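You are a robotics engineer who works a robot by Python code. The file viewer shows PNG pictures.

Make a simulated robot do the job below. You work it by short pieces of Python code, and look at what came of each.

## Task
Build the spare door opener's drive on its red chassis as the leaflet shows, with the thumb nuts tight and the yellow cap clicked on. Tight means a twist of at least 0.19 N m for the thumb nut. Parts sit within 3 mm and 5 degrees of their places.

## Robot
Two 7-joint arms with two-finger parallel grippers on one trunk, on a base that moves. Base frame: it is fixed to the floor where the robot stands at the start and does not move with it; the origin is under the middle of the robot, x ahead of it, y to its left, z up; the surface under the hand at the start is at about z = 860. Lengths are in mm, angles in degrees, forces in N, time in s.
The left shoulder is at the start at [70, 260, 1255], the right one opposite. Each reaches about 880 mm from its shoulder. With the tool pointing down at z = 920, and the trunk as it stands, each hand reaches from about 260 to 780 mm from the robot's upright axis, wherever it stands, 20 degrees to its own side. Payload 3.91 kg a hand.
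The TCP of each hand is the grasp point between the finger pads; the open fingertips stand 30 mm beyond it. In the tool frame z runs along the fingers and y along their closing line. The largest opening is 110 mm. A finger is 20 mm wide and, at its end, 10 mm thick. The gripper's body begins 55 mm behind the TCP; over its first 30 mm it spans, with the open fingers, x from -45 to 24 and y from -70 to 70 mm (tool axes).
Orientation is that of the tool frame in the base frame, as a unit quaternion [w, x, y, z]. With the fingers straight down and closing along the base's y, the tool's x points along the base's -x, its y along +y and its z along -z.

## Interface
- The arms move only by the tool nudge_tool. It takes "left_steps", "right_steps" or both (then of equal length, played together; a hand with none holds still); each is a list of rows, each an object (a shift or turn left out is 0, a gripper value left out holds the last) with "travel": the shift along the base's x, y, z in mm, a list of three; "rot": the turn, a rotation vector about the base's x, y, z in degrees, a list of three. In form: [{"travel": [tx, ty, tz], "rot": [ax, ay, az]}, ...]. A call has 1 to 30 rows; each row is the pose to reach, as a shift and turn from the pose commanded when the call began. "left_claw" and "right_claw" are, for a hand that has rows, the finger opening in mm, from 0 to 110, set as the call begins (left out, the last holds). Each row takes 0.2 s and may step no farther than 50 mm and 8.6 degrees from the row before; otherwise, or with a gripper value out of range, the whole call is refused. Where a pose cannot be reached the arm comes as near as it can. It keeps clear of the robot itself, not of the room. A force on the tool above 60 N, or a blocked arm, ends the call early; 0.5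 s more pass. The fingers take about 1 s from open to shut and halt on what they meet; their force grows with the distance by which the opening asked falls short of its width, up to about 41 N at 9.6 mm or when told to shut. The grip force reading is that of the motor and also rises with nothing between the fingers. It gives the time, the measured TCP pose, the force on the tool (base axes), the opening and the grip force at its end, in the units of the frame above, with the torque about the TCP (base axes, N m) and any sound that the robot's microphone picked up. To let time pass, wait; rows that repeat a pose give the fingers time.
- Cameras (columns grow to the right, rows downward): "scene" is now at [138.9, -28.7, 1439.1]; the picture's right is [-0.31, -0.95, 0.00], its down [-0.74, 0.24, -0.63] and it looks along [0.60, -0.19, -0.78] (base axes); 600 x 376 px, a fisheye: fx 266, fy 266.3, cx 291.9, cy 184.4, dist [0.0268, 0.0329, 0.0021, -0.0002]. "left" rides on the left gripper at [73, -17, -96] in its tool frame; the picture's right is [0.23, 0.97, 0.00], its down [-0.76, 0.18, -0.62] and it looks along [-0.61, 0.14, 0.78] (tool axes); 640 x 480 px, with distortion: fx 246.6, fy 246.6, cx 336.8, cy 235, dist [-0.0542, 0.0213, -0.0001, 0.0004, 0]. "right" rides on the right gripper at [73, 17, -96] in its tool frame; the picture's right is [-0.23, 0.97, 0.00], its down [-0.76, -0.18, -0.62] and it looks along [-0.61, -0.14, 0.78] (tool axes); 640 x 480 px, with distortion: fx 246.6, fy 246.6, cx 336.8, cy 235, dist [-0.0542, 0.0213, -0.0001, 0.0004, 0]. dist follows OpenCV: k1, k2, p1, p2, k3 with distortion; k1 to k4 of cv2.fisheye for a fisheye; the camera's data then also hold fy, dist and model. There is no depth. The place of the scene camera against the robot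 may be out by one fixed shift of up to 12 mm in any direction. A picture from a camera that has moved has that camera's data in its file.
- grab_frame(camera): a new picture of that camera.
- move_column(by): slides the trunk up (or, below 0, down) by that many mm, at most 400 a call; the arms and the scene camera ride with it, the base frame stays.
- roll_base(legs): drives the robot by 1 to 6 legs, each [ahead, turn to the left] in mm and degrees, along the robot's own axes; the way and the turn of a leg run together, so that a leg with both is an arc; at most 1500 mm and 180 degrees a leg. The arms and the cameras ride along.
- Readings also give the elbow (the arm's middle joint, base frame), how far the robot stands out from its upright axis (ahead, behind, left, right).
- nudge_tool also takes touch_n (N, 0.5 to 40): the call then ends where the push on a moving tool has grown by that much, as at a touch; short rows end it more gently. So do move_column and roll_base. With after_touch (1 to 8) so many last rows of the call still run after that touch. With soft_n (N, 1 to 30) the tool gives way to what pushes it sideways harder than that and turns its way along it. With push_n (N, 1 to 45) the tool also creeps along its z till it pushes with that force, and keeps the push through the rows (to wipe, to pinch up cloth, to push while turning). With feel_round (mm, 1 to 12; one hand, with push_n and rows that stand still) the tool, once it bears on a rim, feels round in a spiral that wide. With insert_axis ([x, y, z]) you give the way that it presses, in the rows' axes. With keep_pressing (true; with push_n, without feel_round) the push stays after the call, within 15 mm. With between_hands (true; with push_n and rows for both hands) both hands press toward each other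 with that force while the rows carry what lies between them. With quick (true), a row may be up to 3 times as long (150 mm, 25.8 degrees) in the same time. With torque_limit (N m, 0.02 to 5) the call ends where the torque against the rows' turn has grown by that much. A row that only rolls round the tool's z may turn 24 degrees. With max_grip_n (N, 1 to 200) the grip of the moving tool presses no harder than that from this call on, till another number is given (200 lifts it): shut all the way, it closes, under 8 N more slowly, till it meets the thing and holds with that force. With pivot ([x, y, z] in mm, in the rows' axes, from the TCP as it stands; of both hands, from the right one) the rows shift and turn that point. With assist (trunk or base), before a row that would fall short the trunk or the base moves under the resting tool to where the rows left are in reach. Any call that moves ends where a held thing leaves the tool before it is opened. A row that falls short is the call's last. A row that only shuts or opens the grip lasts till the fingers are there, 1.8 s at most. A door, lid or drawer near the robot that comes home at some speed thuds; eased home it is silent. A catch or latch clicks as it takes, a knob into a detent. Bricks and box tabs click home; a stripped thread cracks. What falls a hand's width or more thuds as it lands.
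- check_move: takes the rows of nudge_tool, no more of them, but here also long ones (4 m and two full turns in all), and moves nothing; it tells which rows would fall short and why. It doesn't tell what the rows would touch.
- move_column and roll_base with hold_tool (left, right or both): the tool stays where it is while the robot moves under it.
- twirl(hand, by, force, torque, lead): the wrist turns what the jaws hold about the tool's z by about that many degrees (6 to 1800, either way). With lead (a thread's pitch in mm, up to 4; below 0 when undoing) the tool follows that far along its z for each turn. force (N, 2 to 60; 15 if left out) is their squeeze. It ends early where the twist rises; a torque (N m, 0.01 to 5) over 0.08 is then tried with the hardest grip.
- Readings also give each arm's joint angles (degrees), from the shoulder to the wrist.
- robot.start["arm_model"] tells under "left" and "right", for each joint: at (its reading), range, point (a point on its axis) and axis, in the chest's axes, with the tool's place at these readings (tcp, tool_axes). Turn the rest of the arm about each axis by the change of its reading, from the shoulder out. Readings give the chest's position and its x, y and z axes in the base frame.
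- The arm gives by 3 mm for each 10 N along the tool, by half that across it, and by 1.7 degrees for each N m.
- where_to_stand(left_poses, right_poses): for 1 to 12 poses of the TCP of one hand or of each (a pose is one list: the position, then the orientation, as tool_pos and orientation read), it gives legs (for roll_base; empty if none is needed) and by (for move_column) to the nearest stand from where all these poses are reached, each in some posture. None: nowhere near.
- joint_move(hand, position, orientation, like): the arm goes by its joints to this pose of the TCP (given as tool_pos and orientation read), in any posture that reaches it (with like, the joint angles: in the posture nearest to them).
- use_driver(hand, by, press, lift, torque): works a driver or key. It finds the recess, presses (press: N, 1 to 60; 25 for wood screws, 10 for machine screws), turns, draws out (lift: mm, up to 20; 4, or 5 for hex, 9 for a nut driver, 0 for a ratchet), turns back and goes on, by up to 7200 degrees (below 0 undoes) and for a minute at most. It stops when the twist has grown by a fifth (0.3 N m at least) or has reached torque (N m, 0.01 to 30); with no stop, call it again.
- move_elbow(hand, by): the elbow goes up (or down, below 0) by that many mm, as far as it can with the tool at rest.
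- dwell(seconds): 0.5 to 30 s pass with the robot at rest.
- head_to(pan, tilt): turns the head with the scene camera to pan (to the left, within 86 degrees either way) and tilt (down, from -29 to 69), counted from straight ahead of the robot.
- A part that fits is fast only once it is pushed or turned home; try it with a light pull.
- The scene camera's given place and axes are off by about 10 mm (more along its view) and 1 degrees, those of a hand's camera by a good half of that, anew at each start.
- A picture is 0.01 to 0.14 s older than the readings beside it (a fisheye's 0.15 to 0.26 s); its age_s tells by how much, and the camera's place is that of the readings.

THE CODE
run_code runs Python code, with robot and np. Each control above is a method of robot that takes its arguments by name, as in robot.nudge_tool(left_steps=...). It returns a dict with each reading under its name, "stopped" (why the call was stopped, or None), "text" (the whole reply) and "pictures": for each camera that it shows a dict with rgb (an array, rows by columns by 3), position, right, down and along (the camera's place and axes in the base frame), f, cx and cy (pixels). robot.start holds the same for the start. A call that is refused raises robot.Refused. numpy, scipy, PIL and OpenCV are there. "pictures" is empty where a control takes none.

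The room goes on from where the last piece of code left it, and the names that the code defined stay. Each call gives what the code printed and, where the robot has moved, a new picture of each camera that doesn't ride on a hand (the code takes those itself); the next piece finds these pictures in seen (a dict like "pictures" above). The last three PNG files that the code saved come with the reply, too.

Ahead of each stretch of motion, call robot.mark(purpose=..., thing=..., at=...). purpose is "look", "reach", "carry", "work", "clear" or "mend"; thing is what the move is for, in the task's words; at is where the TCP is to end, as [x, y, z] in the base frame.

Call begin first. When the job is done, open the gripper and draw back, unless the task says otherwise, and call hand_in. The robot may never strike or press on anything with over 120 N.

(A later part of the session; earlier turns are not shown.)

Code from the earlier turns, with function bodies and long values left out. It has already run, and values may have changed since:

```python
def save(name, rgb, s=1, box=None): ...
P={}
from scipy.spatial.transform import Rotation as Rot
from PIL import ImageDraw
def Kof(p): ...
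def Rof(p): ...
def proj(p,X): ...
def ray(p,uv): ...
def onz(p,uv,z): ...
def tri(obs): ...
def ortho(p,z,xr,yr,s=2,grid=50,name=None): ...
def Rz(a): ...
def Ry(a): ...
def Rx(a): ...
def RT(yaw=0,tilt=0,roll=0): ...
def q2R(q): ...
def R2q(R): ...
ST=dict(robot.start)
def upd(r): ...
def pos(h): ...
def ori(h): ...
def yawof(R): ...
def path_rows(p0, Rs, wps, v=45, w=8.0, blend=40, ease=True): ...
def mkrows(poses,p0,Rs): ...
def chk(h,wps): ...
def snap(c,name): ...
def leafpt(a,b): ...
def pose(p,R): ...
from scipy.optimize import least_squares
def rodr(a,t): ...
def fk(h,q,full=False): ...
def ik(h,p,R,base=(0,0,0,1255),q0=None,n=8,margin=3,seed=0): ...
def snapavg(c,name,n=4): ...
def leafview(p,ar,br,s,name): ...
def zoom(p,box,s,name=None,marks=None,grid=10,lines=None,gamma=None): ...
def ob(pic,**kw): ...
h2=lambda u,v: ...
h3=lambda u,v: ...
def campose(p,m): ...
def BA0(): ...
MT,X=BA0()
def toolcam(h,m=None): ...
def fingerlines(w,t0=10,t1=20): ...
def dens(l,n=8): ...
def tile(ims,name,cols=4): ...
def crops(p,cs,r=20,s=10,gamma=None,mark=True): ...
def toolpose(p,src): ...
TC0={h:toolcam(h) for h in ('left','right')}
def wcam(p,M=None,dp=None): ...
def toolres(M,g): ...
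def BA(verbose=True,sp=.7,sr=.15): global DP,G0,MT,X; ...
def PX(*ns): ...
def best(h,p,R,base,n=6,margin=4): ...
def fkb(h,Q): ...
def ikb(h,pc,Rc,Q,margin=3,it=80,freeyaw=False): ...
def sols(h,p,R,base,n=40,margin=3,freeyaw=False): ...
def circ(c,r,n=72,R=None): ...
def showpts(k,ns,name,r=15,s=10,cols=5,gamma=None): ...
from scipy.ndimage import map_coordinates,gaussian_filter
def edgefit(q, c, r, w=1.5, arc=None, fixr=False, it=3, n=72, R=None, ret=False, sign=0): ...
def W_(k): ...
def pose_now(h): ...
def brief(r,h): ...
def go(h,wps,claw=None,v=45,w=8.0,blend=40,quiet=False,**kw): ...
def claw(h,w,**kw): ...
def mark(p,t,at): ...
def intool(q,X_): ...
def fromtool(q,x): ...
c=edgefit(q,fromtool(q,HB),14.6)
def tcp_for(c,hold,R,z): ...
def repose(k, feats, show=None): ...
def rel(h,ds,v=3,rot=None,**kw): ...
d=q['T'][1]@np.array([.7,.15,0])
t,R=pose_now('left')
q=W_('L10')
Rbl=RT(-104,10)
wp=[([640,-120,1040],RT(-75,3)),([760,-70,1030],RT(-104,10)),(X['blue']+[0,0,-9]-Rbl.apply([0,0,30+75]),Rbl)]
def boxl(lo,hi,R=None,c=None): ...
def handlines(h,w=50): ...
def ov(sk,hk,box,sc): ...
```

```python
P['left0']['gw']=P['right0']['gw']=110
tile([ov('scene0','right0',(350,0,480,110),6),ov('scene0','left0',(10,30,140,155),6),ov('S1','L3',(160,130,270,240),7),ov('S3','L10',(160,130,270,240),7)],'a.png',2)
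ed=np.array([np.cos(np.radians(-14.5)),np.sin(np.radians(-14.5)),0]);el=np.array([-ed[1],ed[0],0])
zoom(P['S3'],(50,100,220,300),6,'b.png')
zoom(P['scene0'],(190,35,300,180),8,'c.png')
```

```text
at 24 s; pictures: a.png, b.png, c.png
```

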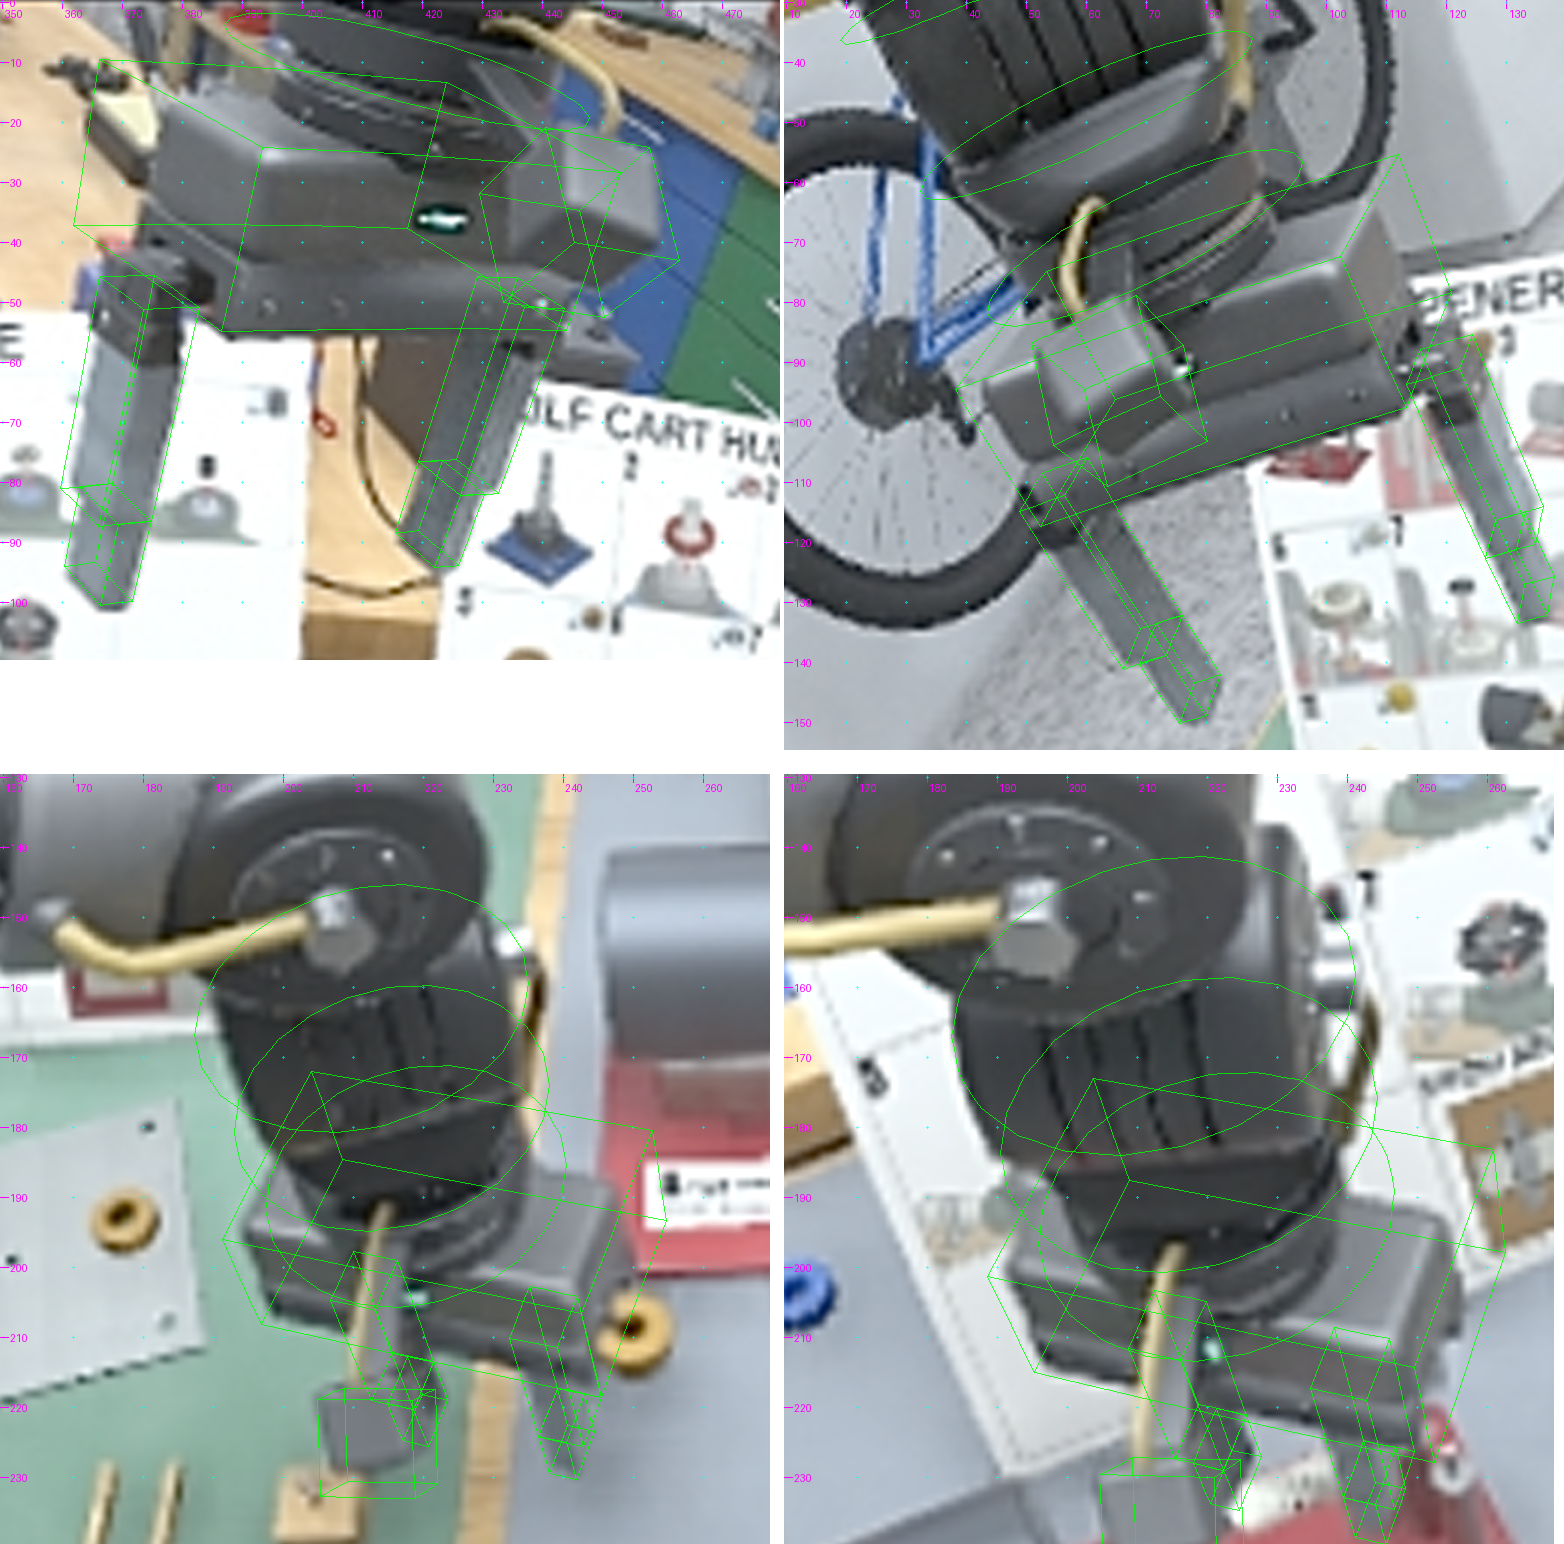

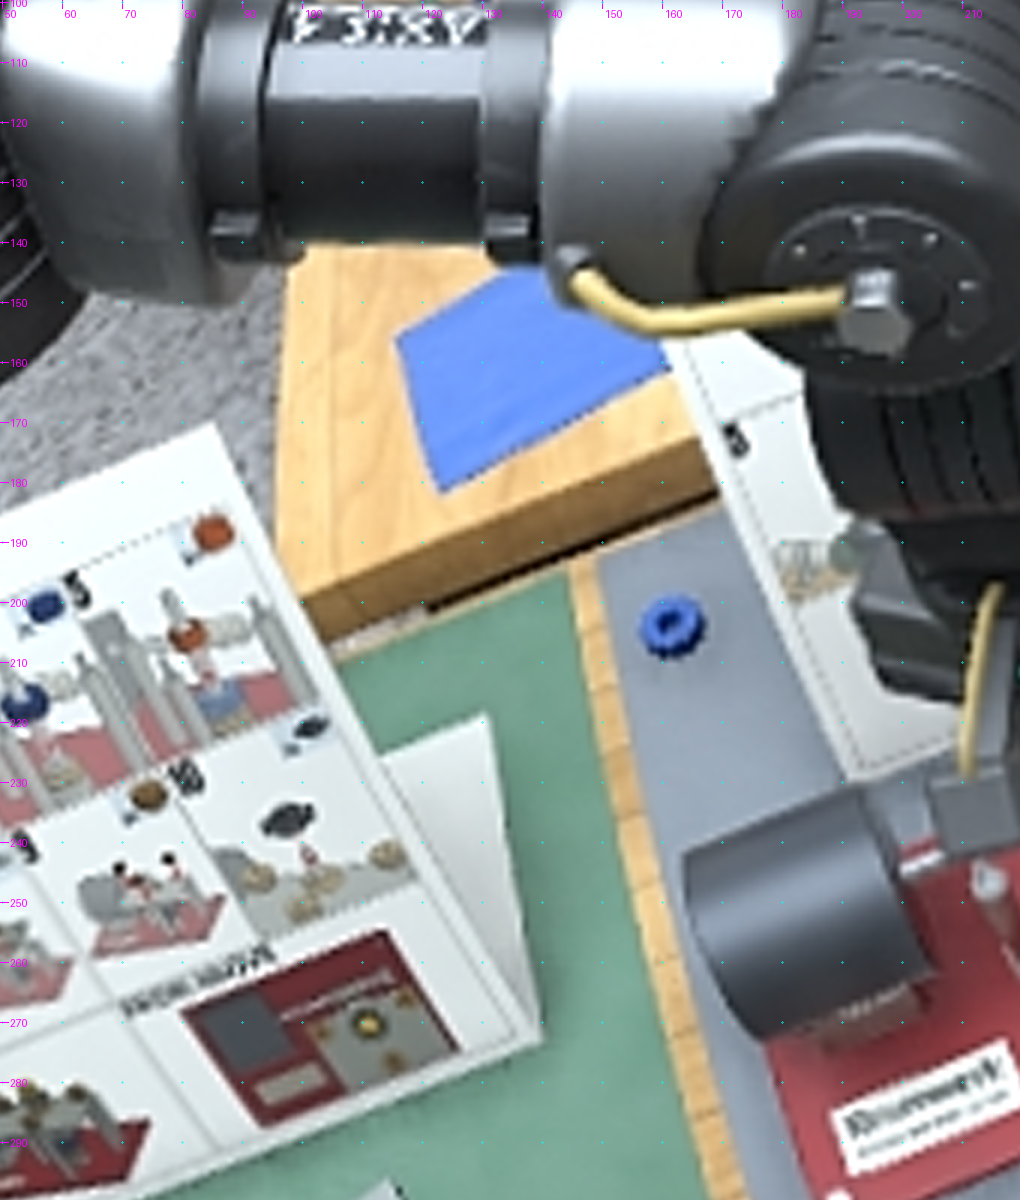

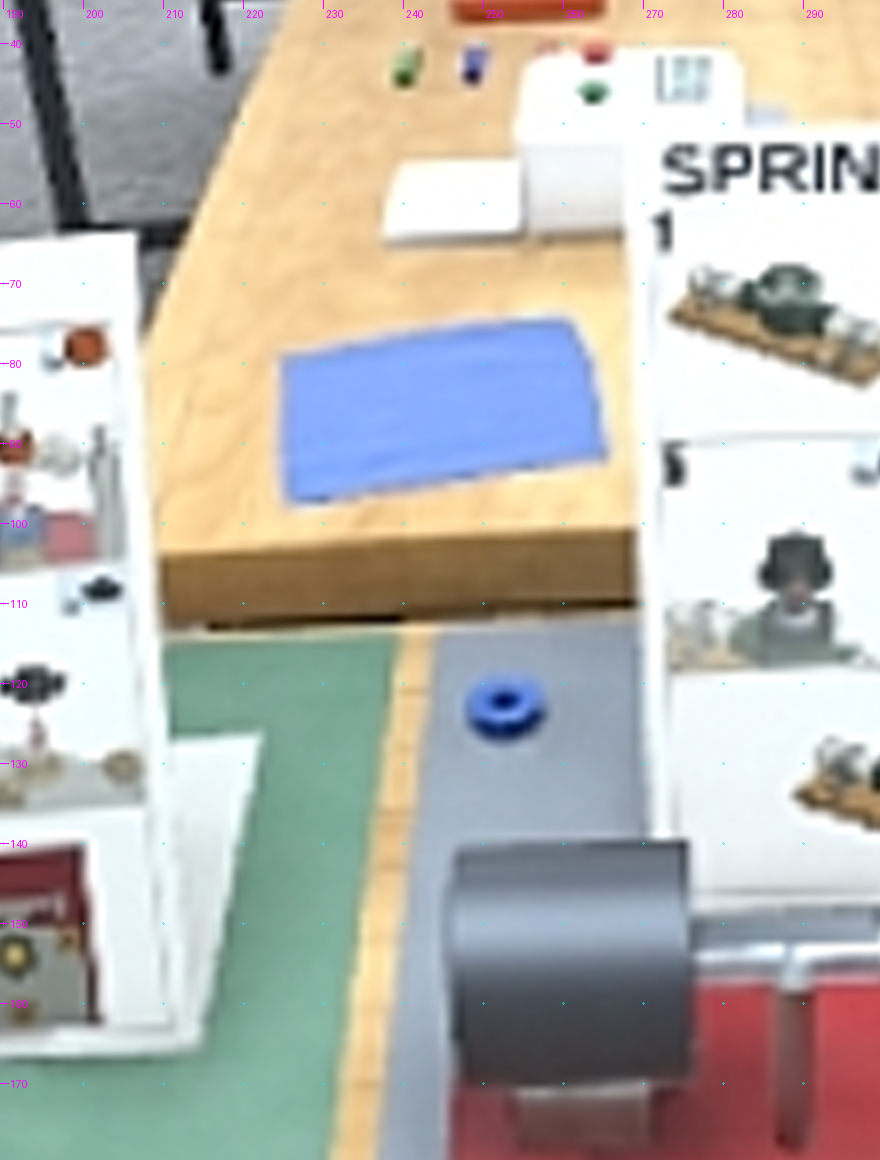

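```python
s0,s3=W_('scene0'),W_('S3')
OT,e1=tri([(s0,(206.4,63.6)),(s3,(85,170))]);OB,e2=tri([(s0,(214.4,165.7)),(s3,(139.8,272.8))])
SB,e3=tri([(W_('L7'),(454.5,194.8)),(W_('R1'),(574,95)),(W_('right0'),(432.8,217.8))])
lp=W_('leaf2');STp,e4=tri([(s0,(267.3,50.3)),(lp,(639-1222/2,479-390/2))])
for n,v,e_ in (('OT',OT,e1),('OB',OB,e2),('SB',SB,e3),('ST',STp,e4)): print(n,v,'d,l',v@ed,v@el,e_)
print('blue',X['blue']@ed,X['blue']@el)
print('cloth',tri([(s0,(225.3,97.6)),(s3,(123,181.8))]), onz(s0,(250,101.5),905)@ed)
def handpts(h,w=50):
    return np.concatenate([dens(l,8) for l in handlines(h,w)]+[circ([0,0,z],48,24) for z in (-130,-170,-210,-230,-260,-290)])
def rectdist(Pn,a,u,v):
    lu,lv=np.linalg.norm(u),np.linalg.norm(v);u=u/lu;v=v/lv;d=Pn-a
    c=a+np.clip(d@u,0,lu)[:,None]*u+np.clip(d@v,0,lv)[:,None]*v;return np.linalg.norm(Pn-c,axis=1).min()
def clear(h,poses,w=50):
    H=handpts(h,w);o=[]
    for p_,R_ in poses:
        Pn=R_.apply(H)+p_;o.append((round(rectdist(Pn,OB,OT-OB,el*420)),round(rectdist(Pn,SB,STp-SB,-el*420))))
    return o
def dl(d,l,z): return ed*d+el*l+np.array([0,0,z])
t,R=pose_now('left')
for yw,tl in ((-104,0),(-104,3),(-95,0)):
    Rbl=RT(yw,tl);g=X['blue']+[0,0,-9]-Rbl.apply([0,0,30])
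    wp=[(dl(660,70,1030),RT(-92,tl)),(dl(770,93,1022),Rbl),(dl(850,95,985),Rbl),(g+[0,0,45],Rbl),(g,Rbl)]
    print(yw,tl,clear('left',path_rows(t,R,wp,v=20)))
    chk('left',wp)
```

```text
OT [ 882.12  -17.81 1118.91] d,l 858.4791270285374 203.6186217146056 [array([0.1, 0. ]), array([-0.1, -0. ])]
OB [739.26  21.31 854.45] d,l 710.3783378057228 205.72255072039403 [array([-0., -0.]), array([0., 0.])]
SB [ 750.56 -162.18  859.8 ] d,l 767.2591242797148 30.912168890805404 [array([0.2, 0.3]), array([-0.1, -0.1]), array([ 0. , -0.1])]
ST [ 895.96 -199.33 1122.2 ] d,l 917.3262943347854 31.344662779748756 [array([0.1, 0.4]), array([0.4, 1. ])]
blue 895.1384542072559 92.635915790001
cloth (array([1046.82,  -63.18,  895.47]), [array([0.3, 0.2]), array([-0.4, -0. ])]) 976.9461594008582
-104 0 [(260, 153), (242, 149), (225, 146), (208, 142), (191, 139), (176, 136), (160, 132), (146, 126), (131, 116), (117, 103), (105, 88), (96, 76), (90, 64), (73, 47), (55, 31), (38, 19), (23, 19), (9, 19), (12, 18), (20, 17), (34, 14), (46, 14), (56, 14), (60, 14)]
every row is in reach
-104 3 [(260, 153), (242, 149), (224, 146), (207, 142), (190, 139), (174, 136), (159, 132), (144, 125), (129, 115), (115, 102), (103, 88), (93, 75), (87, 63), (70, 49), (51, 33), (34, 22), (18, 22), (2, 22), (7, 22), (17, 21), (34, 21), (47, 21), (56, 22), (56, 22)]
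every row is in reach
-95 0 [(260, 153), (242, 149), (225, 146), (208, 142), (191, 139), (176, 136), (160, 132), (146, 126), (131, 116), (116, 103), (103, 90), (91, 78), (83, 62), (79, 47), (67, 34), (49, 28), (33, 24), (20, 21), (11, 17), (20, 13), (29, 9), (38, 8), (47, 8), (51, 8)]
every row is in reach
at 24 s; pictures: scene
```

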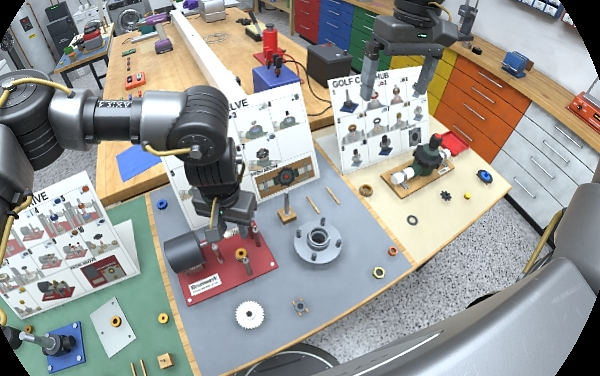

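```python
from scipy.optimize import minimize
H=handpts('left',50)
def clr(poses):
    o=[]
    for p_,R_ in poses:
        Pn=R_.apply(H)+p_;o.append((rectdist(Pn,OB,OT-OB,el*420),rectdist(Pn,SB,STp-SB,-el*420)))
    return np.array(o)
Rbl=RT(-108,3);g=X['blue']+[0,0,-9]-Rbl.apply([0,0,30])
def mk(x): return [(dl(690,x[0],1028),RT(x[1],0)),(dl(800,x[2],x[3]),RT(x[4],0)),(dl(855,x[5],x[6]),RT(x[7],1)),(g+[0,0,45],Rbl)]
x0=np.array([55,-100,80,1010,-115,92,975,-112])
res=minimize(lambda x:np.log(np.exp(-clr(path_rows(t,R,mk(x),v=12,w=4,ease=False))/2).sum())*2+((x-x0)**2).sum()/1500+max(0,1005-x[3])*.3,x0,method='Powell',options=dict(maxfev=500))
print(res.x);wpB=mk(res.x);print(clr(path_rows(t,R,wpB+[(g,Rbl)],v=15)).round().T)
chk('left',wpB+[(g,Rbl)])
```

```text
[  54.3  -100.     91.91 1007.33  -92.28   88.38  965.02  -99.46]
[[262. 248. 234. 220. 207. 194. 182. 170. 159. 149. 137. 125. 114. 105.
   96.  89.  83.  71.  57.  43.  32.  19.  13.  16.  22.  37.  48.  56.
   58.  57.]
 [152. 146. 140. 135. 129. 124. 119. 114. 108. 100.  92.  83.  74.  65.
   58.  48.  38.  31.  26.  23.  19.  16.  16.  16.  18.  21.  23.  24.
   25.  25.]]
every row is in reach
at 24 s; pictures: scene
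```

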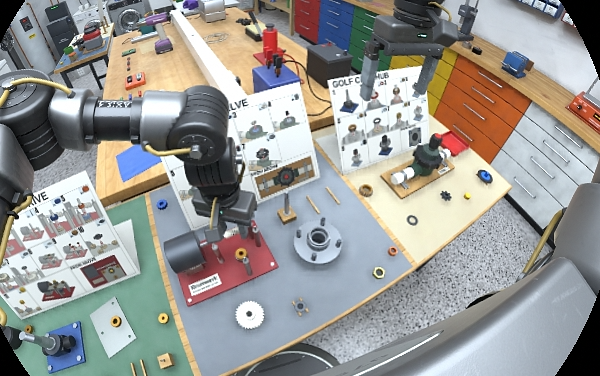

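```python
wpB=[(dl(690,55,1028),RT(-90,0)),(dl(790,86,1008),RT(-102,0)),(dl(855,86,966),RT(-103,1)),(g+[0,0,45],Rbl)]
print(clr(path_rows(t,R,wpB,v=10)).min(0))
mark('reach','blue gear',g)
go('left',wpB,claw=54,v=24,w=6)
snapavg('left','L11');q=W_('L11')
zoom(q,(0,0,640,320),2,'a.png',grid=20)
def oview(q,c,r=25,s=20,name=None,polys=None,gamma=None,grid=10):
    p=dict(q)
    if gamma: p['rgb']=(255*(q['rgb']/255.)**gamma).astype(np.uint8)
    im=ortho(p,c[2],(c[0]-r,c[0]+r),(c[1]-r,c[1]+r),s,grid);d=ImageDraw.Draw(im,'RGBA')
    for L in polys or []: d.line([((c[1]+r-y)*s,(c[0]+r-x)*s) for x,y in np.array(L)[:,:2]],fill=(0,255,0,200))
    if name: im.save(name)
    return im
oview(q,X['blue'],25,20,'b.png',gamma=.7)
```

```text
[14.85 11.61]
left t 28.4 pos [ 887.8 -129.7  938.7] yaw -107.9 z [-0.02, -0.048] F [0.7, 1.0, 0.0] T [-0.02, -0.01, -0.02] w 54.0 gf 0.1 J [88, 7, -126, 43, -60, 26, 50] stop None
at 28 s; pictures: scene, a.png, b.png
```

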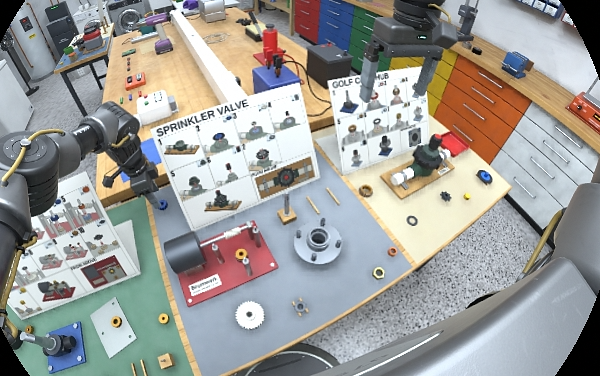

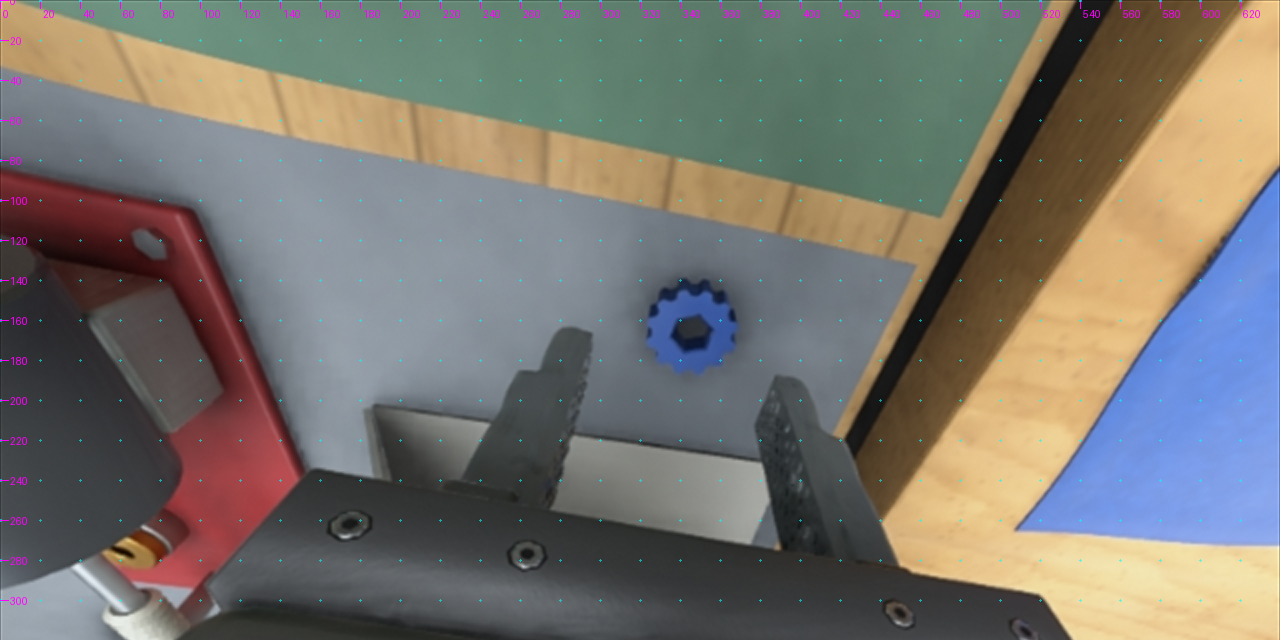

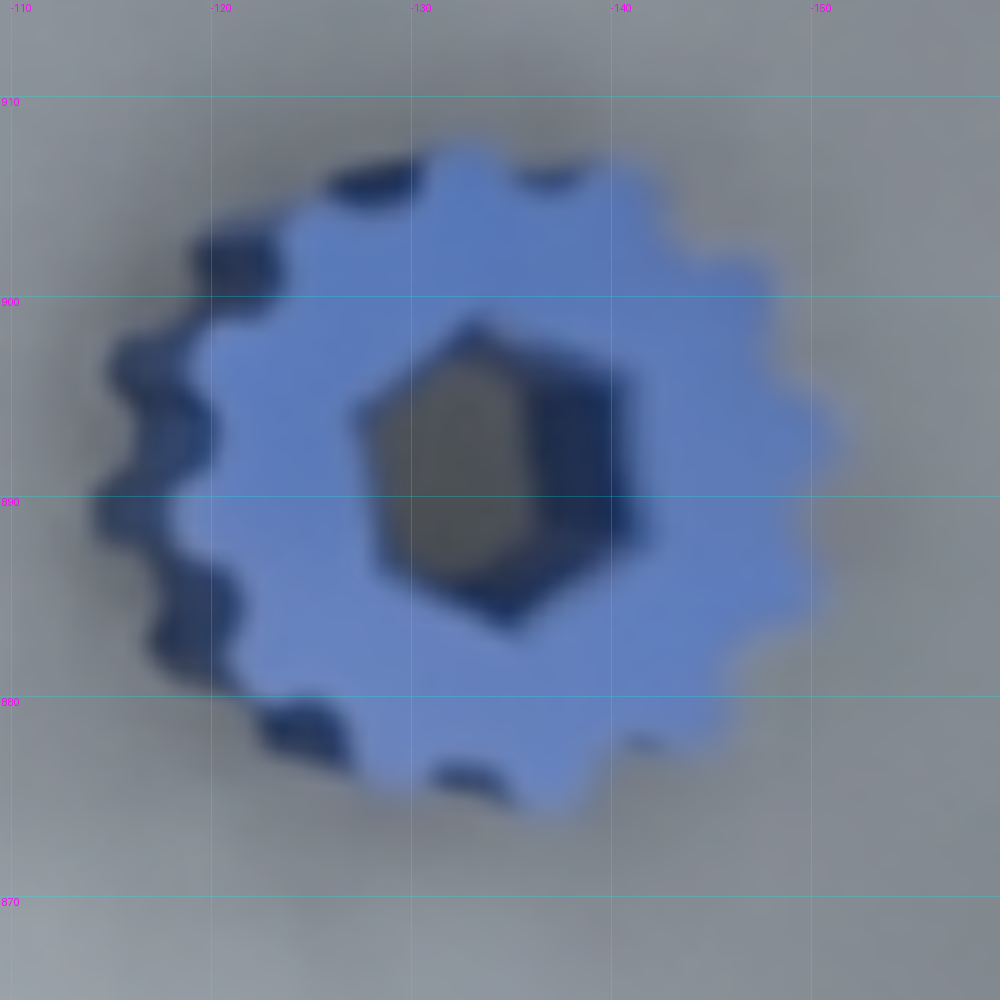

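```python
def hexp(c,af,ang,R=None):
    a=np.radians(ang+60*np.arange(7));v=np.c_[np.cos(a),np.sin(a),0*a]*af/np.sqrt(3)
    return np.array(c)+(v if R is None else v@R.T)
def hexfit(q,c,af,ang,w=1.5,it=4,sides=range(6),sign=0,fixaf=False):
    img=q['rgb'].astype(float);c=np.array(c,float)
    for k in range(it):
        S=[];N=[];K=[]
        for i in sides:
            a=np.radians(ang+30+60*i);n=np.array([np.cos(a),np.sin(a),0]);tt=np.array([-n[1],n[0],0])
            for u in np.linspace(-.7,.7,9): S.append(n*af/2+tt*u*af/np.sqrt(12));N.append(n);K.append(i)
        S=np.array(S);N=np.array(N);K=np.array(K);t=np.arange(-w-.5,w+.51,.1);uv=proj(q,c+S[:,None]+N[:,None]*t[None,:,None])
        v=np.stack([map_coordinates(img[...,j],[uv[...,1],uv[...,0]],order=3) for j in range(3)],-1)
        dvv=v[:,6:]-v[:,:-6];g_=np.linalg.norm(dvv,axis=2) if not sign else np.maximum(sign*dvv.sum(2),1e-6);tt=t[3:-3];j=g_.argmax(1);gm=g_.max(1)
        wg=np.maximum(g_-.7*gm[:,None],0)*(np.abs(tt[None]-tt[j][:,None])<1);te=(wg*tt).sum(1)/wg.sum(1);E=(S+N*te[:,None])[:,:2]
        def f(x):
            a=np.radians(x[3]+30+60*K);return (E[:,0]-x[0])*np.cos(a)+(E[:,1]-x[1])*np.sin(a)-(af if fixaf else x[2])/2
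        s=least_squares(f,[0,0,af,ang],loss='soft_l1',f_scale=.2);c=c+np.r_[s.x[:2],0];af=af if fixaf else s.x[2];ang=s.x[3];w=max(.7,w*.7)
    return c,round(float(af),2),round(float(ang),1),round(float(np.median(np.abs(s.fun))),2)
hf=hexfit(q,[891,-134.4,871.2],13.2,7);print(hf)
g=hf[0]+[0,0,-9.5]-Rbl.apply([0,0,30]);print(g)
go('left',[(g,Rbl)],v=14)
snapavg('left','L12');q=W_('L12');hf2=hexfit(q,hf[0],13.2,hf[2],w=2.2,sign=1);print(hf2,intool(q,hf2[0]))
zoom(q,(280,140,420,250),8,'a.png',lines=[proj(q,hexp(*hf2[:3]))],gamma=.7)
```

```text
(array([ 891.1, -134.1,  871.2]), 13.51, 6.9, 0.15)
[ 891.59 -132.61  891.66]
left t 29.8 pos [ 893.5 -133.3  891.8] yaw -108.0 z [-0.017, -0.046] F [-0.2, -0.1, 0.1] T [-0.01, 0.0, 0.03] w 54.0 gf 0.0 J [82, 2, -135, 31, -53, 34, 50] stop None
(array([ 891.79, -133.98,  871.2 ]), 13.28, 8.5, 0.06) [-0.19 -1.41 20.67]
at 30 s; pictures: scene, a.png
```

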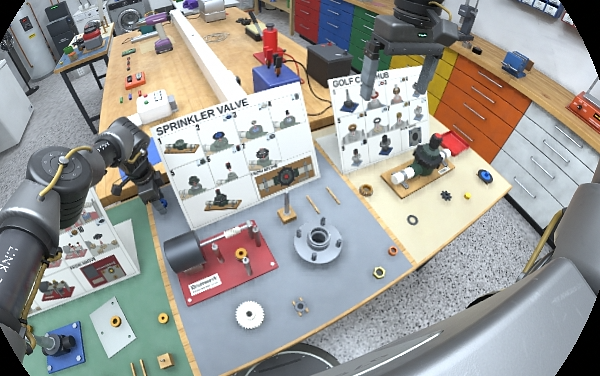

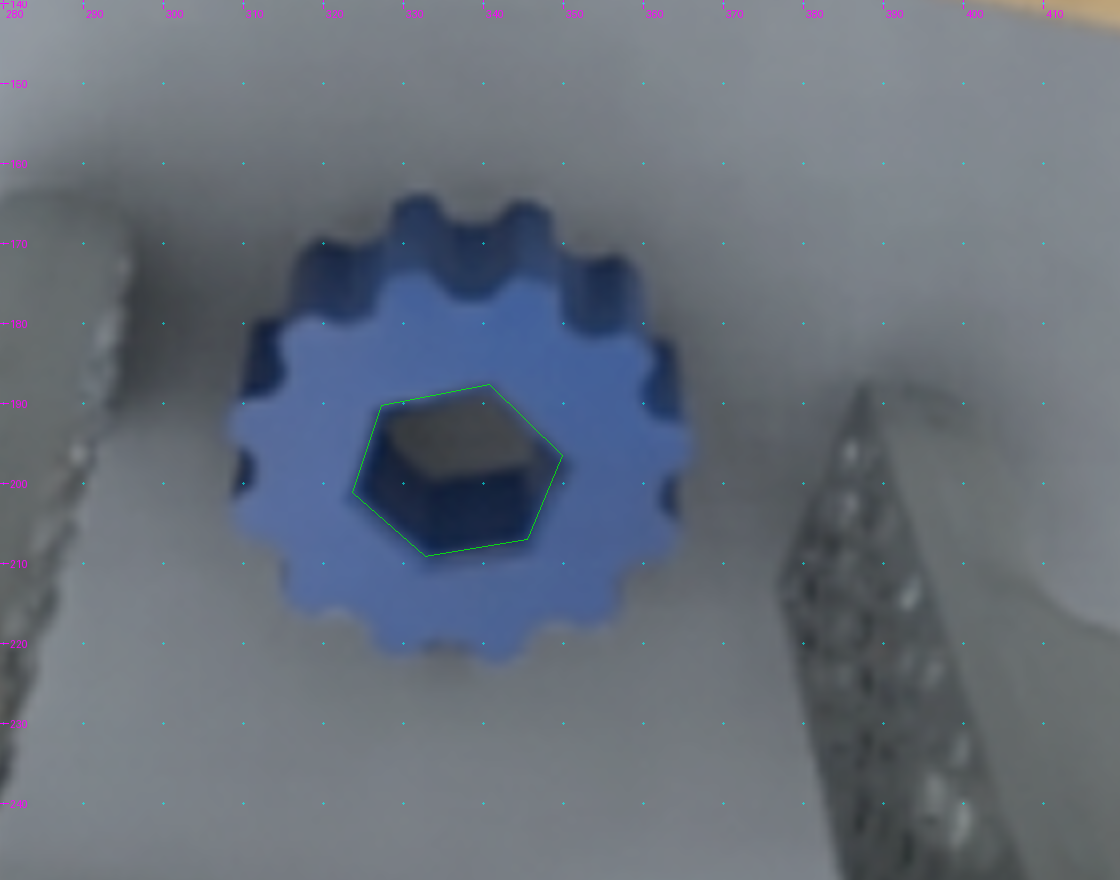

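```python
claw('left',0,max_grip_n=25)
snapavg('left','L13');q=W_('L13');hf3=hexfit(q,hf2[0]+q['T'][1]@[0,1.3,0],13.3,hf2[2],w=2.0,sign=1);print(hf3,intool(q,hf3[0]))
HG=intool(q,hf3[0]);RG=Rot.from_matrix(q['T'][1])
im1=zoom(q,(290,150,400,240),7,lines=[proj(q,hexp(*hf3[:3]))],gamma=.7)
if 30<ST['left_grip_width']<36:
    mark('carry','blue gear',dl(700,105,1032))
    go('left',[(g+[0,0,45],Rbl),(dl(855,86,966),RT(-103,1)),(dl(790,86,1008),RT(-102,0)),(dl(700,105,1032),RT(-85,3))],v=24,w=6)
snapavg('left','L14');q=W_('L14')
tile([im1,zoom(q,(290,150,400,240),7,gamma=.7)],'a.png',2)
def basenow():
    a=ST['chest axes'];c=ST['chest position'];return (c[0],c[1],np.degrees(np.arctan2(a[0][1],a[0][0])),c[2])
for yw in (0,20,40):
    Q,E,pts=sols('right',[611,-396,1030],RT(yw),basenow(),n=40,margin=4)
    print(yw);print(np.unique((Q[E<1]/5).round()*5,axis=0))
```

```text
left t 31.2 pos [ 891.6 -135.7  890.2] yaw -107.9 z [-0.012, -0.052] F [0.4, 0.0, 0.9] T [0.01, 0.03, 0.01] w 32.5 gf 23.0 J [82, 3, -133, 32, -53, 32, 50] stop None
    left_mean force : [0.0, 0.06, 0.38]
    right_mean force : [-0.06, -0.05, -0.01]
(array([ 891.28, -135.31,  871.21]), 13.48, 6.8, 0.12) [ 1.3  -0.51 18.97]
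left t 34.3 pos [ 705.1  -70.9 1032.2] yaw -85.2 z [0.002, -0.052] F [0.3, -0.6, -1.0] T [0.0, -0.02, 0.0] w 32.5 gf 22.3 J [101, 29, -111, 113, -69, 2, 112] stop None
0
[[ 100.   20. -110.   95.  -75.    5.  140.]
 [ 110.   15. -125.  100.  -55.   15.  150.]
 [ 115.    5. -140.  100.  -40.   20.  155.]]
20
[[ 100.   15. -115.   95.  -70.   10.  125.]
 [ 105.   15. -120.   95.  -65.   10.  125.]
 [ 115.    5. -145.  100.  -40.   20.  135.]]
40
[[ 100.   15. -115.   95.  -70.   10.  105.]
 [ 100.   20. -110.   95.  -70.   10.  100.]
 [ 115.    5. -145.  100.  -40.   20.  115.]]
at 34 s; pictures: scene, a.png
```

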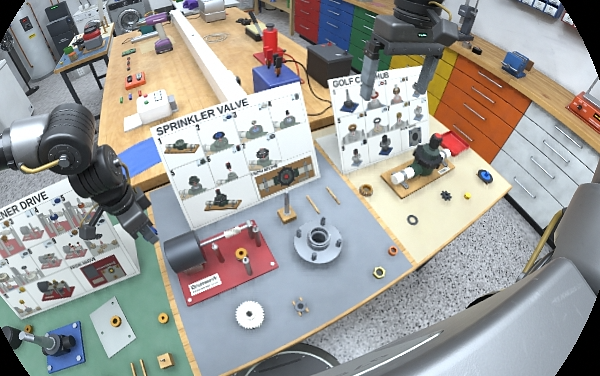

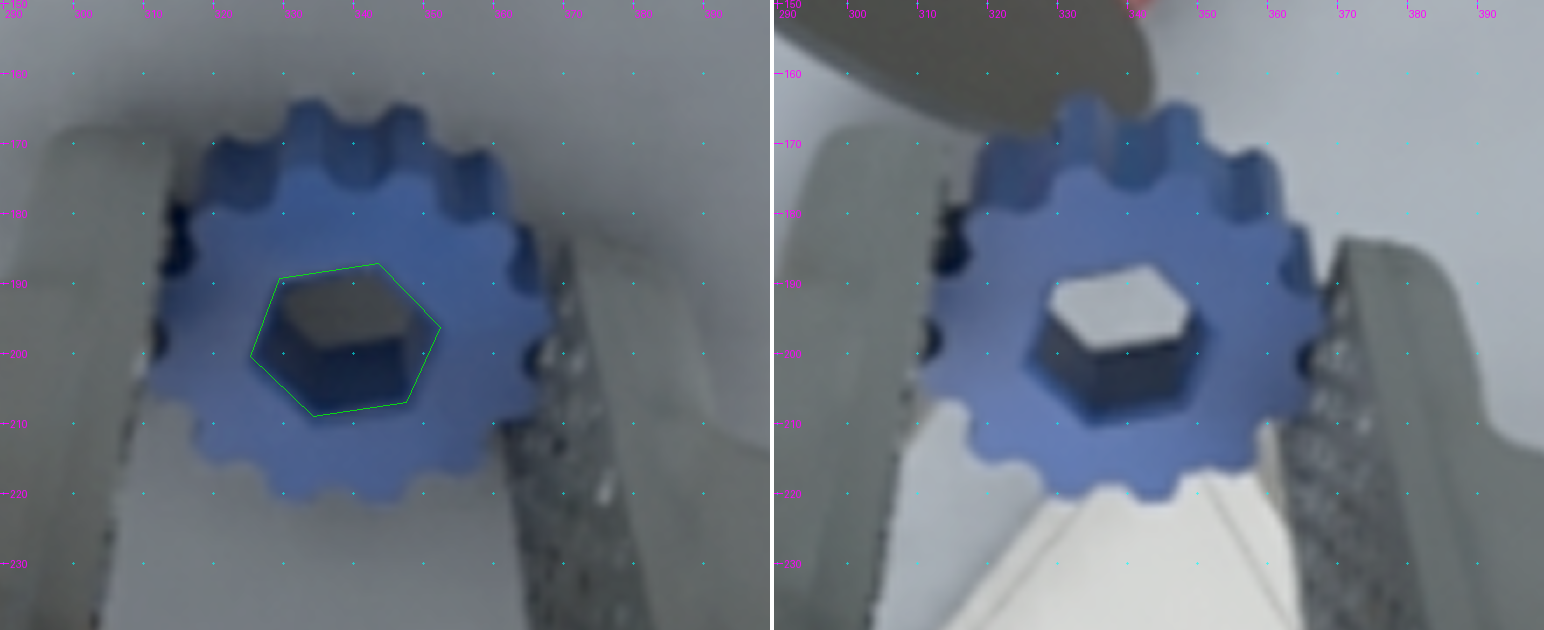

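```python
chk('right',[([600,-400,1040],RT(5)),([611,-396,945],None),([611,-396,1060],None),([593,-226,1060],None),([593,-226,955],None)])
tile([zoom(P['R1'],(420,100,465,140),16,gamma=.8),zoom(P['right0'],(298,178,343,218),16,gamma=.8),zoom(P['L7'],(225,215,270,255),16,gamma=.8),zoom(P['L10'],(220,215,265,255),16,gamma=.8)],'a.png',2)
```

```text
right hand would fall short: row 1, 2, 3, 4, 5 (row 1: joint 1, 2, 5 at its end (1 is at the shoulder); short by 146.0 mm and 14.0 degrees; another posture of the arm reaches the last pose; with assist the robot looks for a place from which the rows are in reach)
at 34 s; pictures: scene, a.png
```

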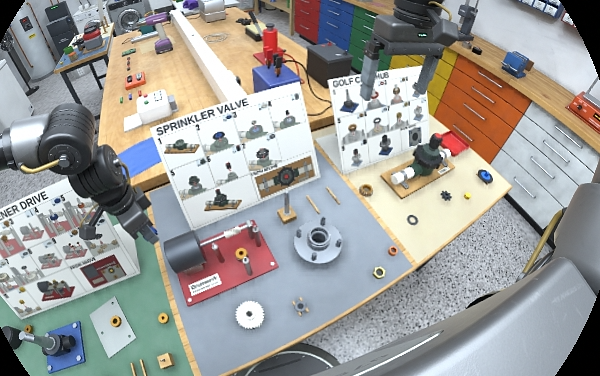

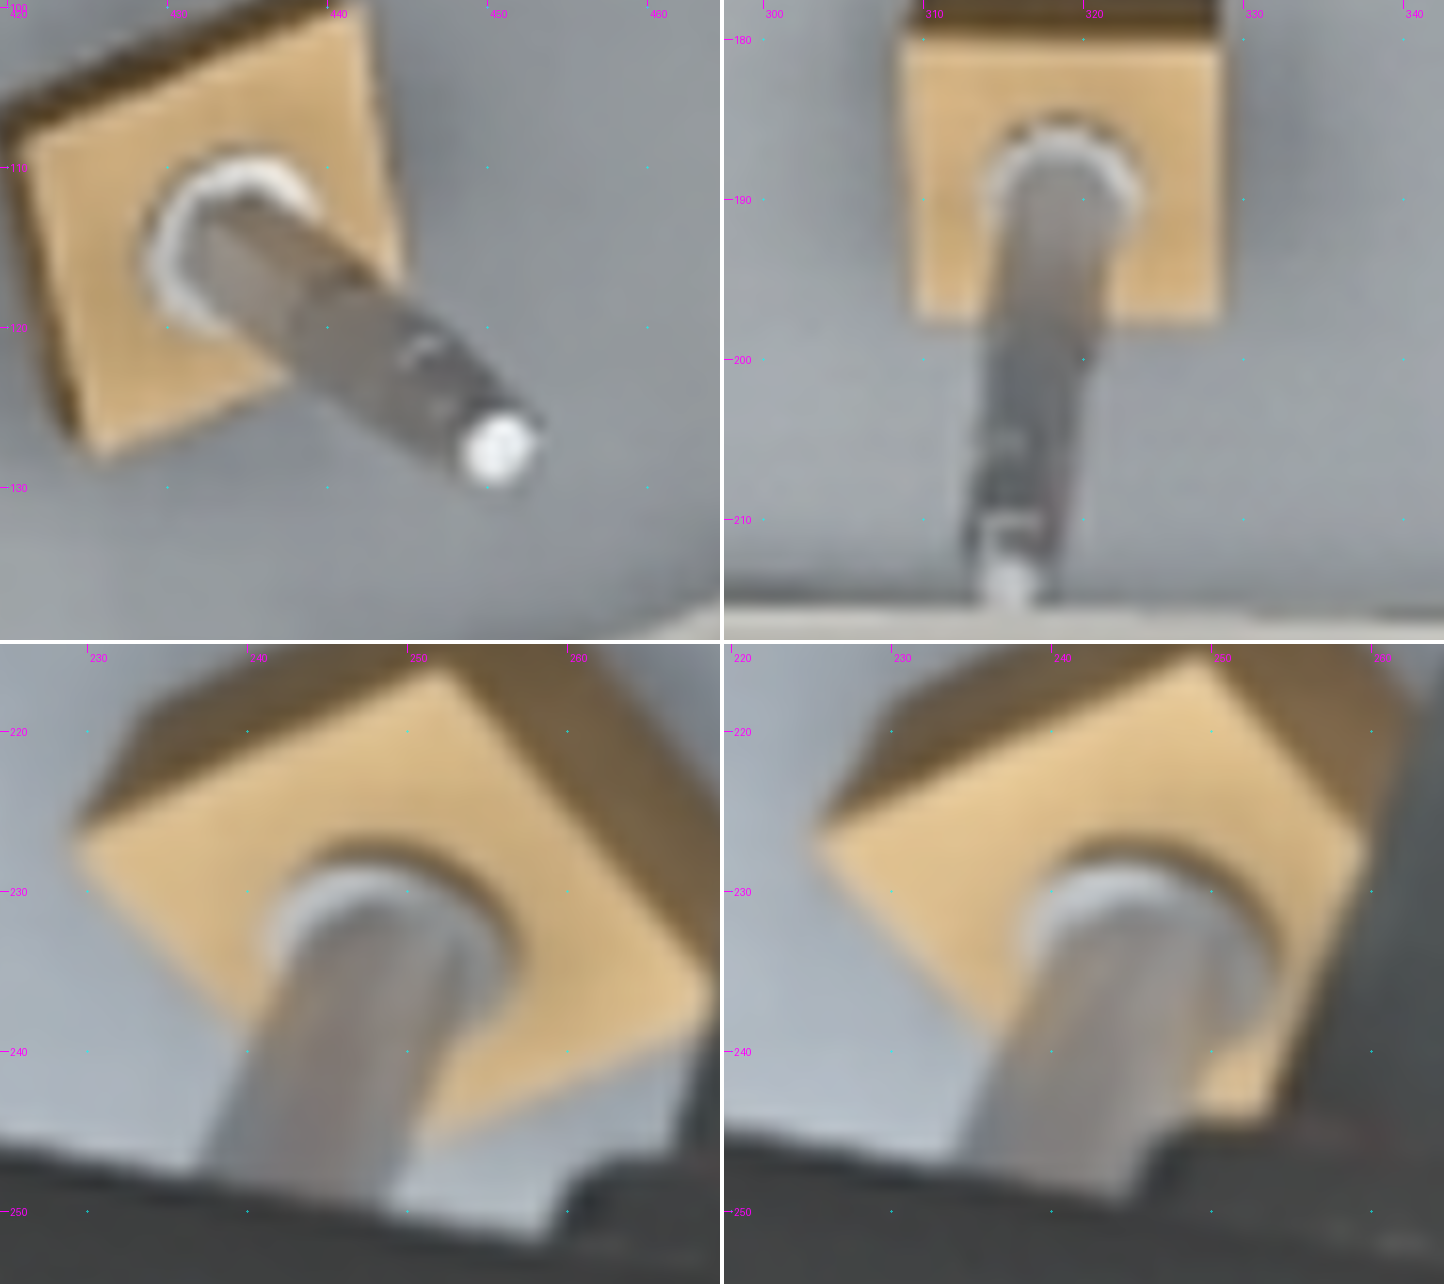

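```python
def jpath(h,q1,n=11):
    b=basenow();Q=np.linspace(ST[h+'_joint angles'],q1,n);p,R,pts,_=fkb(h,Q);Rb=Rz(b[2]).as_matrix();o=np.array([b[0],b[1],b[3]])
    return p@Rb.T+o,pts@Rb.T+o,(Rb@R)[:,:,2]
for tp_ in ([560,-430,1150],[580,-420,1100],[540,-460,1200]):
    Q,E,pts=sols('right',tp_,RT(-10),basenow(),n=40,margin=4);Q=Q[(E<1)&(Q[:,0]>60)&(Q[:,2]<0)]
    q1=Q[np.argmin(np.abs(Q[:,4]+72))];print(tp_,q1.round())
    p_,pts,z_=jpath('right',q1);print(np.c_[p_,pts[:,3],z_*100].round())
```

```text
[560, -430, 1150] [ 114.   27. -107.  108.  -78.   19.  155.]
[[ 471. -519. 1298.  219. -552. 1592.    0.    0. -100.]
 [ 405. -607. 1316.  116. -580. 1575.   14.    2.  -99.]
 [ 344. -660. 1295.   35. -603. 1524.   27.    8.  -96.]
 [ 314. -678. 1242.  -11. -626. 1450.   37.   19.  -91.]
 [ 325. -664. 1182.  -14. -648. 1371.   44.   33.  -84.]
 [ 369. -625. 1134.   23. -667. 1305.   44.   47.  -77.]
 [ 427. -568. 1109.   92. -680. 1267.   36.   57.  -73.]
 [ 481. -505. 1104.  177. -681. 1265.   24.   61.  -76.]
 [ 519. -452. 1110.  262. -666. 1301.   11.   53.  -84.]
 [ 543. -424. 1124.  330. -631. 1367.    2.   32.  -95.]
 [ 560. -430. 1150.  372. -575. 1449.   -0.    0. -100.]]
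[580, -420, 1100] [ 107.   24. -107.  104.  -77.   13.  154.]
[[ 471. -519. 1298.  219. -552. 1592.    0.    0. -100.]
 [ 408. -611. 1313.  119. -582. 1573.   14.    2.  -99.]
 [ 347. -667. 1287.   39. -608. 1520.   27.    8.  -96.]
 [ 316. -687. 1229.   -6. -630. 1445.   37.   18.  -91.]
 [ 326. -674. 1162.   -9. -651. 1364.   43.   31.  -85.]
 [ 371. -633. 1107.   29. -668. 1295.   43.   45.  -78.]
 [ 431. -573. 1074.   98. -678. 1252.   36.   56.  -75.]
 [ 487. -506. 1064.  186. -677. 1244.   23.   60.  -77.]
 [ 529. -449. 1066.  274. -660. 1273.   10.   52.  -85.]
 [ 557. -417. 1076.  349. -623. 1332.    1.   32.  -95.]
 [ 580. -420. 1100.  399. -568. 1410.   -0.    0. -100.]]
[540, -460, 1200] [ 126.   30. -116.  110.  -73.   27.  151.]
[[ 471. -519. 1298.  219. -552. 1592.    0.    0. -100.]
 [ 403. -606. 1321.  112. -577. 1578.   15.    2.  -99.]
 [ 340. -656. 1302.   28. -598. 1527.   28.    9.  -95.]
 [ 311. -672. 1253.  -19. -620. 1453.   40.   21.  -89.]
 [ 325. -657. 1198.  -22. -643. 1375.   47.   36.  -81.]
 [ 372. -618. 1157.   18. -665. 1313.   46.   51.  -73.]
 [ 430. -562. 1139.   88. -681. 1283.   38.   61.  -69.]
 [ 479. -503. 1140.  170. -684. 1292.   25.   64.  -73.]
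 [ 512. -457. 1149.  247. -670. 1340.   11.   55.  -83.]
 [ 531. -441. 1166.  303. -634. 1416.    2.   33.  -94.]
 [ 540. -460. 1200.  328. -575. 1505.   -0.    0. -100.]]
at 34 s; pictures: none, as the robot has not moved
```

```python
mark('reach','shaft',[611,-396,945])
r=upd(robot.joint_move(hand='right',position=[565,-425,1140],orientation=R2q(RT(-5)),like=[113,26,-108,107,-76,18,151]));brief(r,'right')
snapavg('right','R2')
if np.linalg.norm(pose_now('right')[0]-[565,-425,1140])<8:
    go('right',[([608,-398,1040],RT(0)),([611,-396,1010],RT(0))],claw=44,v=35)
snapavg('right','R3');q=W_('R3')
zoom(q,(0,0,640,330),2.5,'a.png',grid=20,marks=proj(q,np.array(list(X.values()))))
zoom(q,(290,110,390,220),10,'b.png')
q=W_('R2');c=proj(q,X['shB']);zoom(q,(c[0]-30,c[1]-25,c[0]+50,c[1]+65),12,'c.png')
```

```text
Traceback (most recent call last):
  File "code41", line 3, in <module>
    r=upd(robot.joint_move(hand='right',position=[565,-425,1140],orientation=R2q(RT(-5)),like=[113,26,-108,107,-76,18,151]));brief(r,'right')
          ~~~~~~~~~~~~~~~~^^^^^^^^^^^^^^^^^^^^^^^^^^^^^^^^^^^^^^^^^^^^^^^^^^^^^^^^^^^^^^^^^^^^^^^^^^^^^^^^^^^^^^^^^^^^^^^^^
Refused: it found no way there; nothing moved
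at 34 s; pictures: scene
```

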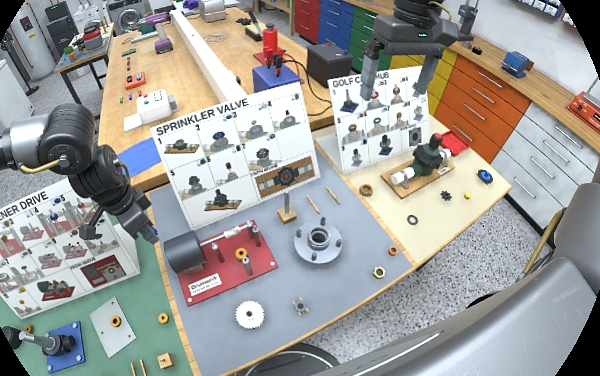

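```python
def dev(p_):
    a,b=p_[0],p_[-1];u=(b-a)/np.linalg.norm(b-a);s=np.clip((p_-a)@u,0,np.linalg.norm(b-a))
    return np.linalg.norm(p_-a-s[:,None]*u,axis=1).max(),min(a[2],b[2])-p_[:,2].min()
out=[]
for x in (420,470,520):
  for y in (-450,-520,-580):
    for z in (1060,1120):
        Q,E,pts=sols('right',[x,y,z],RT(0),basenow(),n=30,margin=4);Q=Q[(E<1)&(Q[:,0]>50)&(Q[:,2]<0)]
        if len(Q)==0: continue
        ds=np.array([dev(jpath('right',q1,21)[0]) for q1 in Q]);j=ds[:,0].argmin();print((x,y,z),Q[j].round(),ds[j].round())
```

```text
(420, -450, 1060) [ 125.   32. -143.  137.  -47.   -0.  156.] [216.  17.]
(420, -450, 1120) [ 137.   32. -143.  138.  -47.   10.  157.] [207.  21.]
(420, -520, 1060) [ 125.   44. -143.  129.  -55.    4.  140.] [220.  24.]
(420, -520, 1120) [ 136.   43. -143.  130.  -57.   13.  141.] [210.  34.]
(420, -580, 1060) [ 126.   50. -143.  120.  -59.    8.  127.] [220.  31.]
(420, -580, 1120) [ 135.   50. -143.  121.  -63.   16.  127.] [207.  45.]
(470, -450, 1060) [ 124.   27. -143.  127.  -45.    5.  153.] [224.  19.]
(470, -450, 1120) [ 132.   29. -139.  128.  -49.   14.  154.] [218.  23.]
(470, -520, 1060) [ 124.   37. -143.  120.  -51.    9.  139.] [231.  29.]
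(470, -520, 1120) [ 132.   37. -142.  121.  -54.   17.  139.] [226.  39.]
(470, -580, 1060) [ 123.   43. -143.  112.  -55.   12.  127.] [232.  39.]
(470, -580, 1120) [ 131.   42. -143.  112.  -59.   19.  127.] [225.  53.]
(520, -450, 1060) [ 123.   22. -143.  117.  -43.   11.  151.] [230.  23.]
(520, -450, 1120) [ 131.   23. -141.  118.  -45.   19.  151.] [220.  29.]
(520, -520, 1060) [ 122.   30. -143.  110.  -48.   14.  138.] [240.  36.]
(520, -520, 1120) [ 130.   30. -143.  111.  -50.   21.  138.] [235.  48.]
(520, -580, 1060) [ 120.   36. -143.  102.  -52.   17.  126.] [244.  49.]
(520, -580, 1120) [ 128.   35. -143.  103.  -55.   23.  126.] [241.  65.]
at 34 s; pictures: none, as the robot has not moved
```

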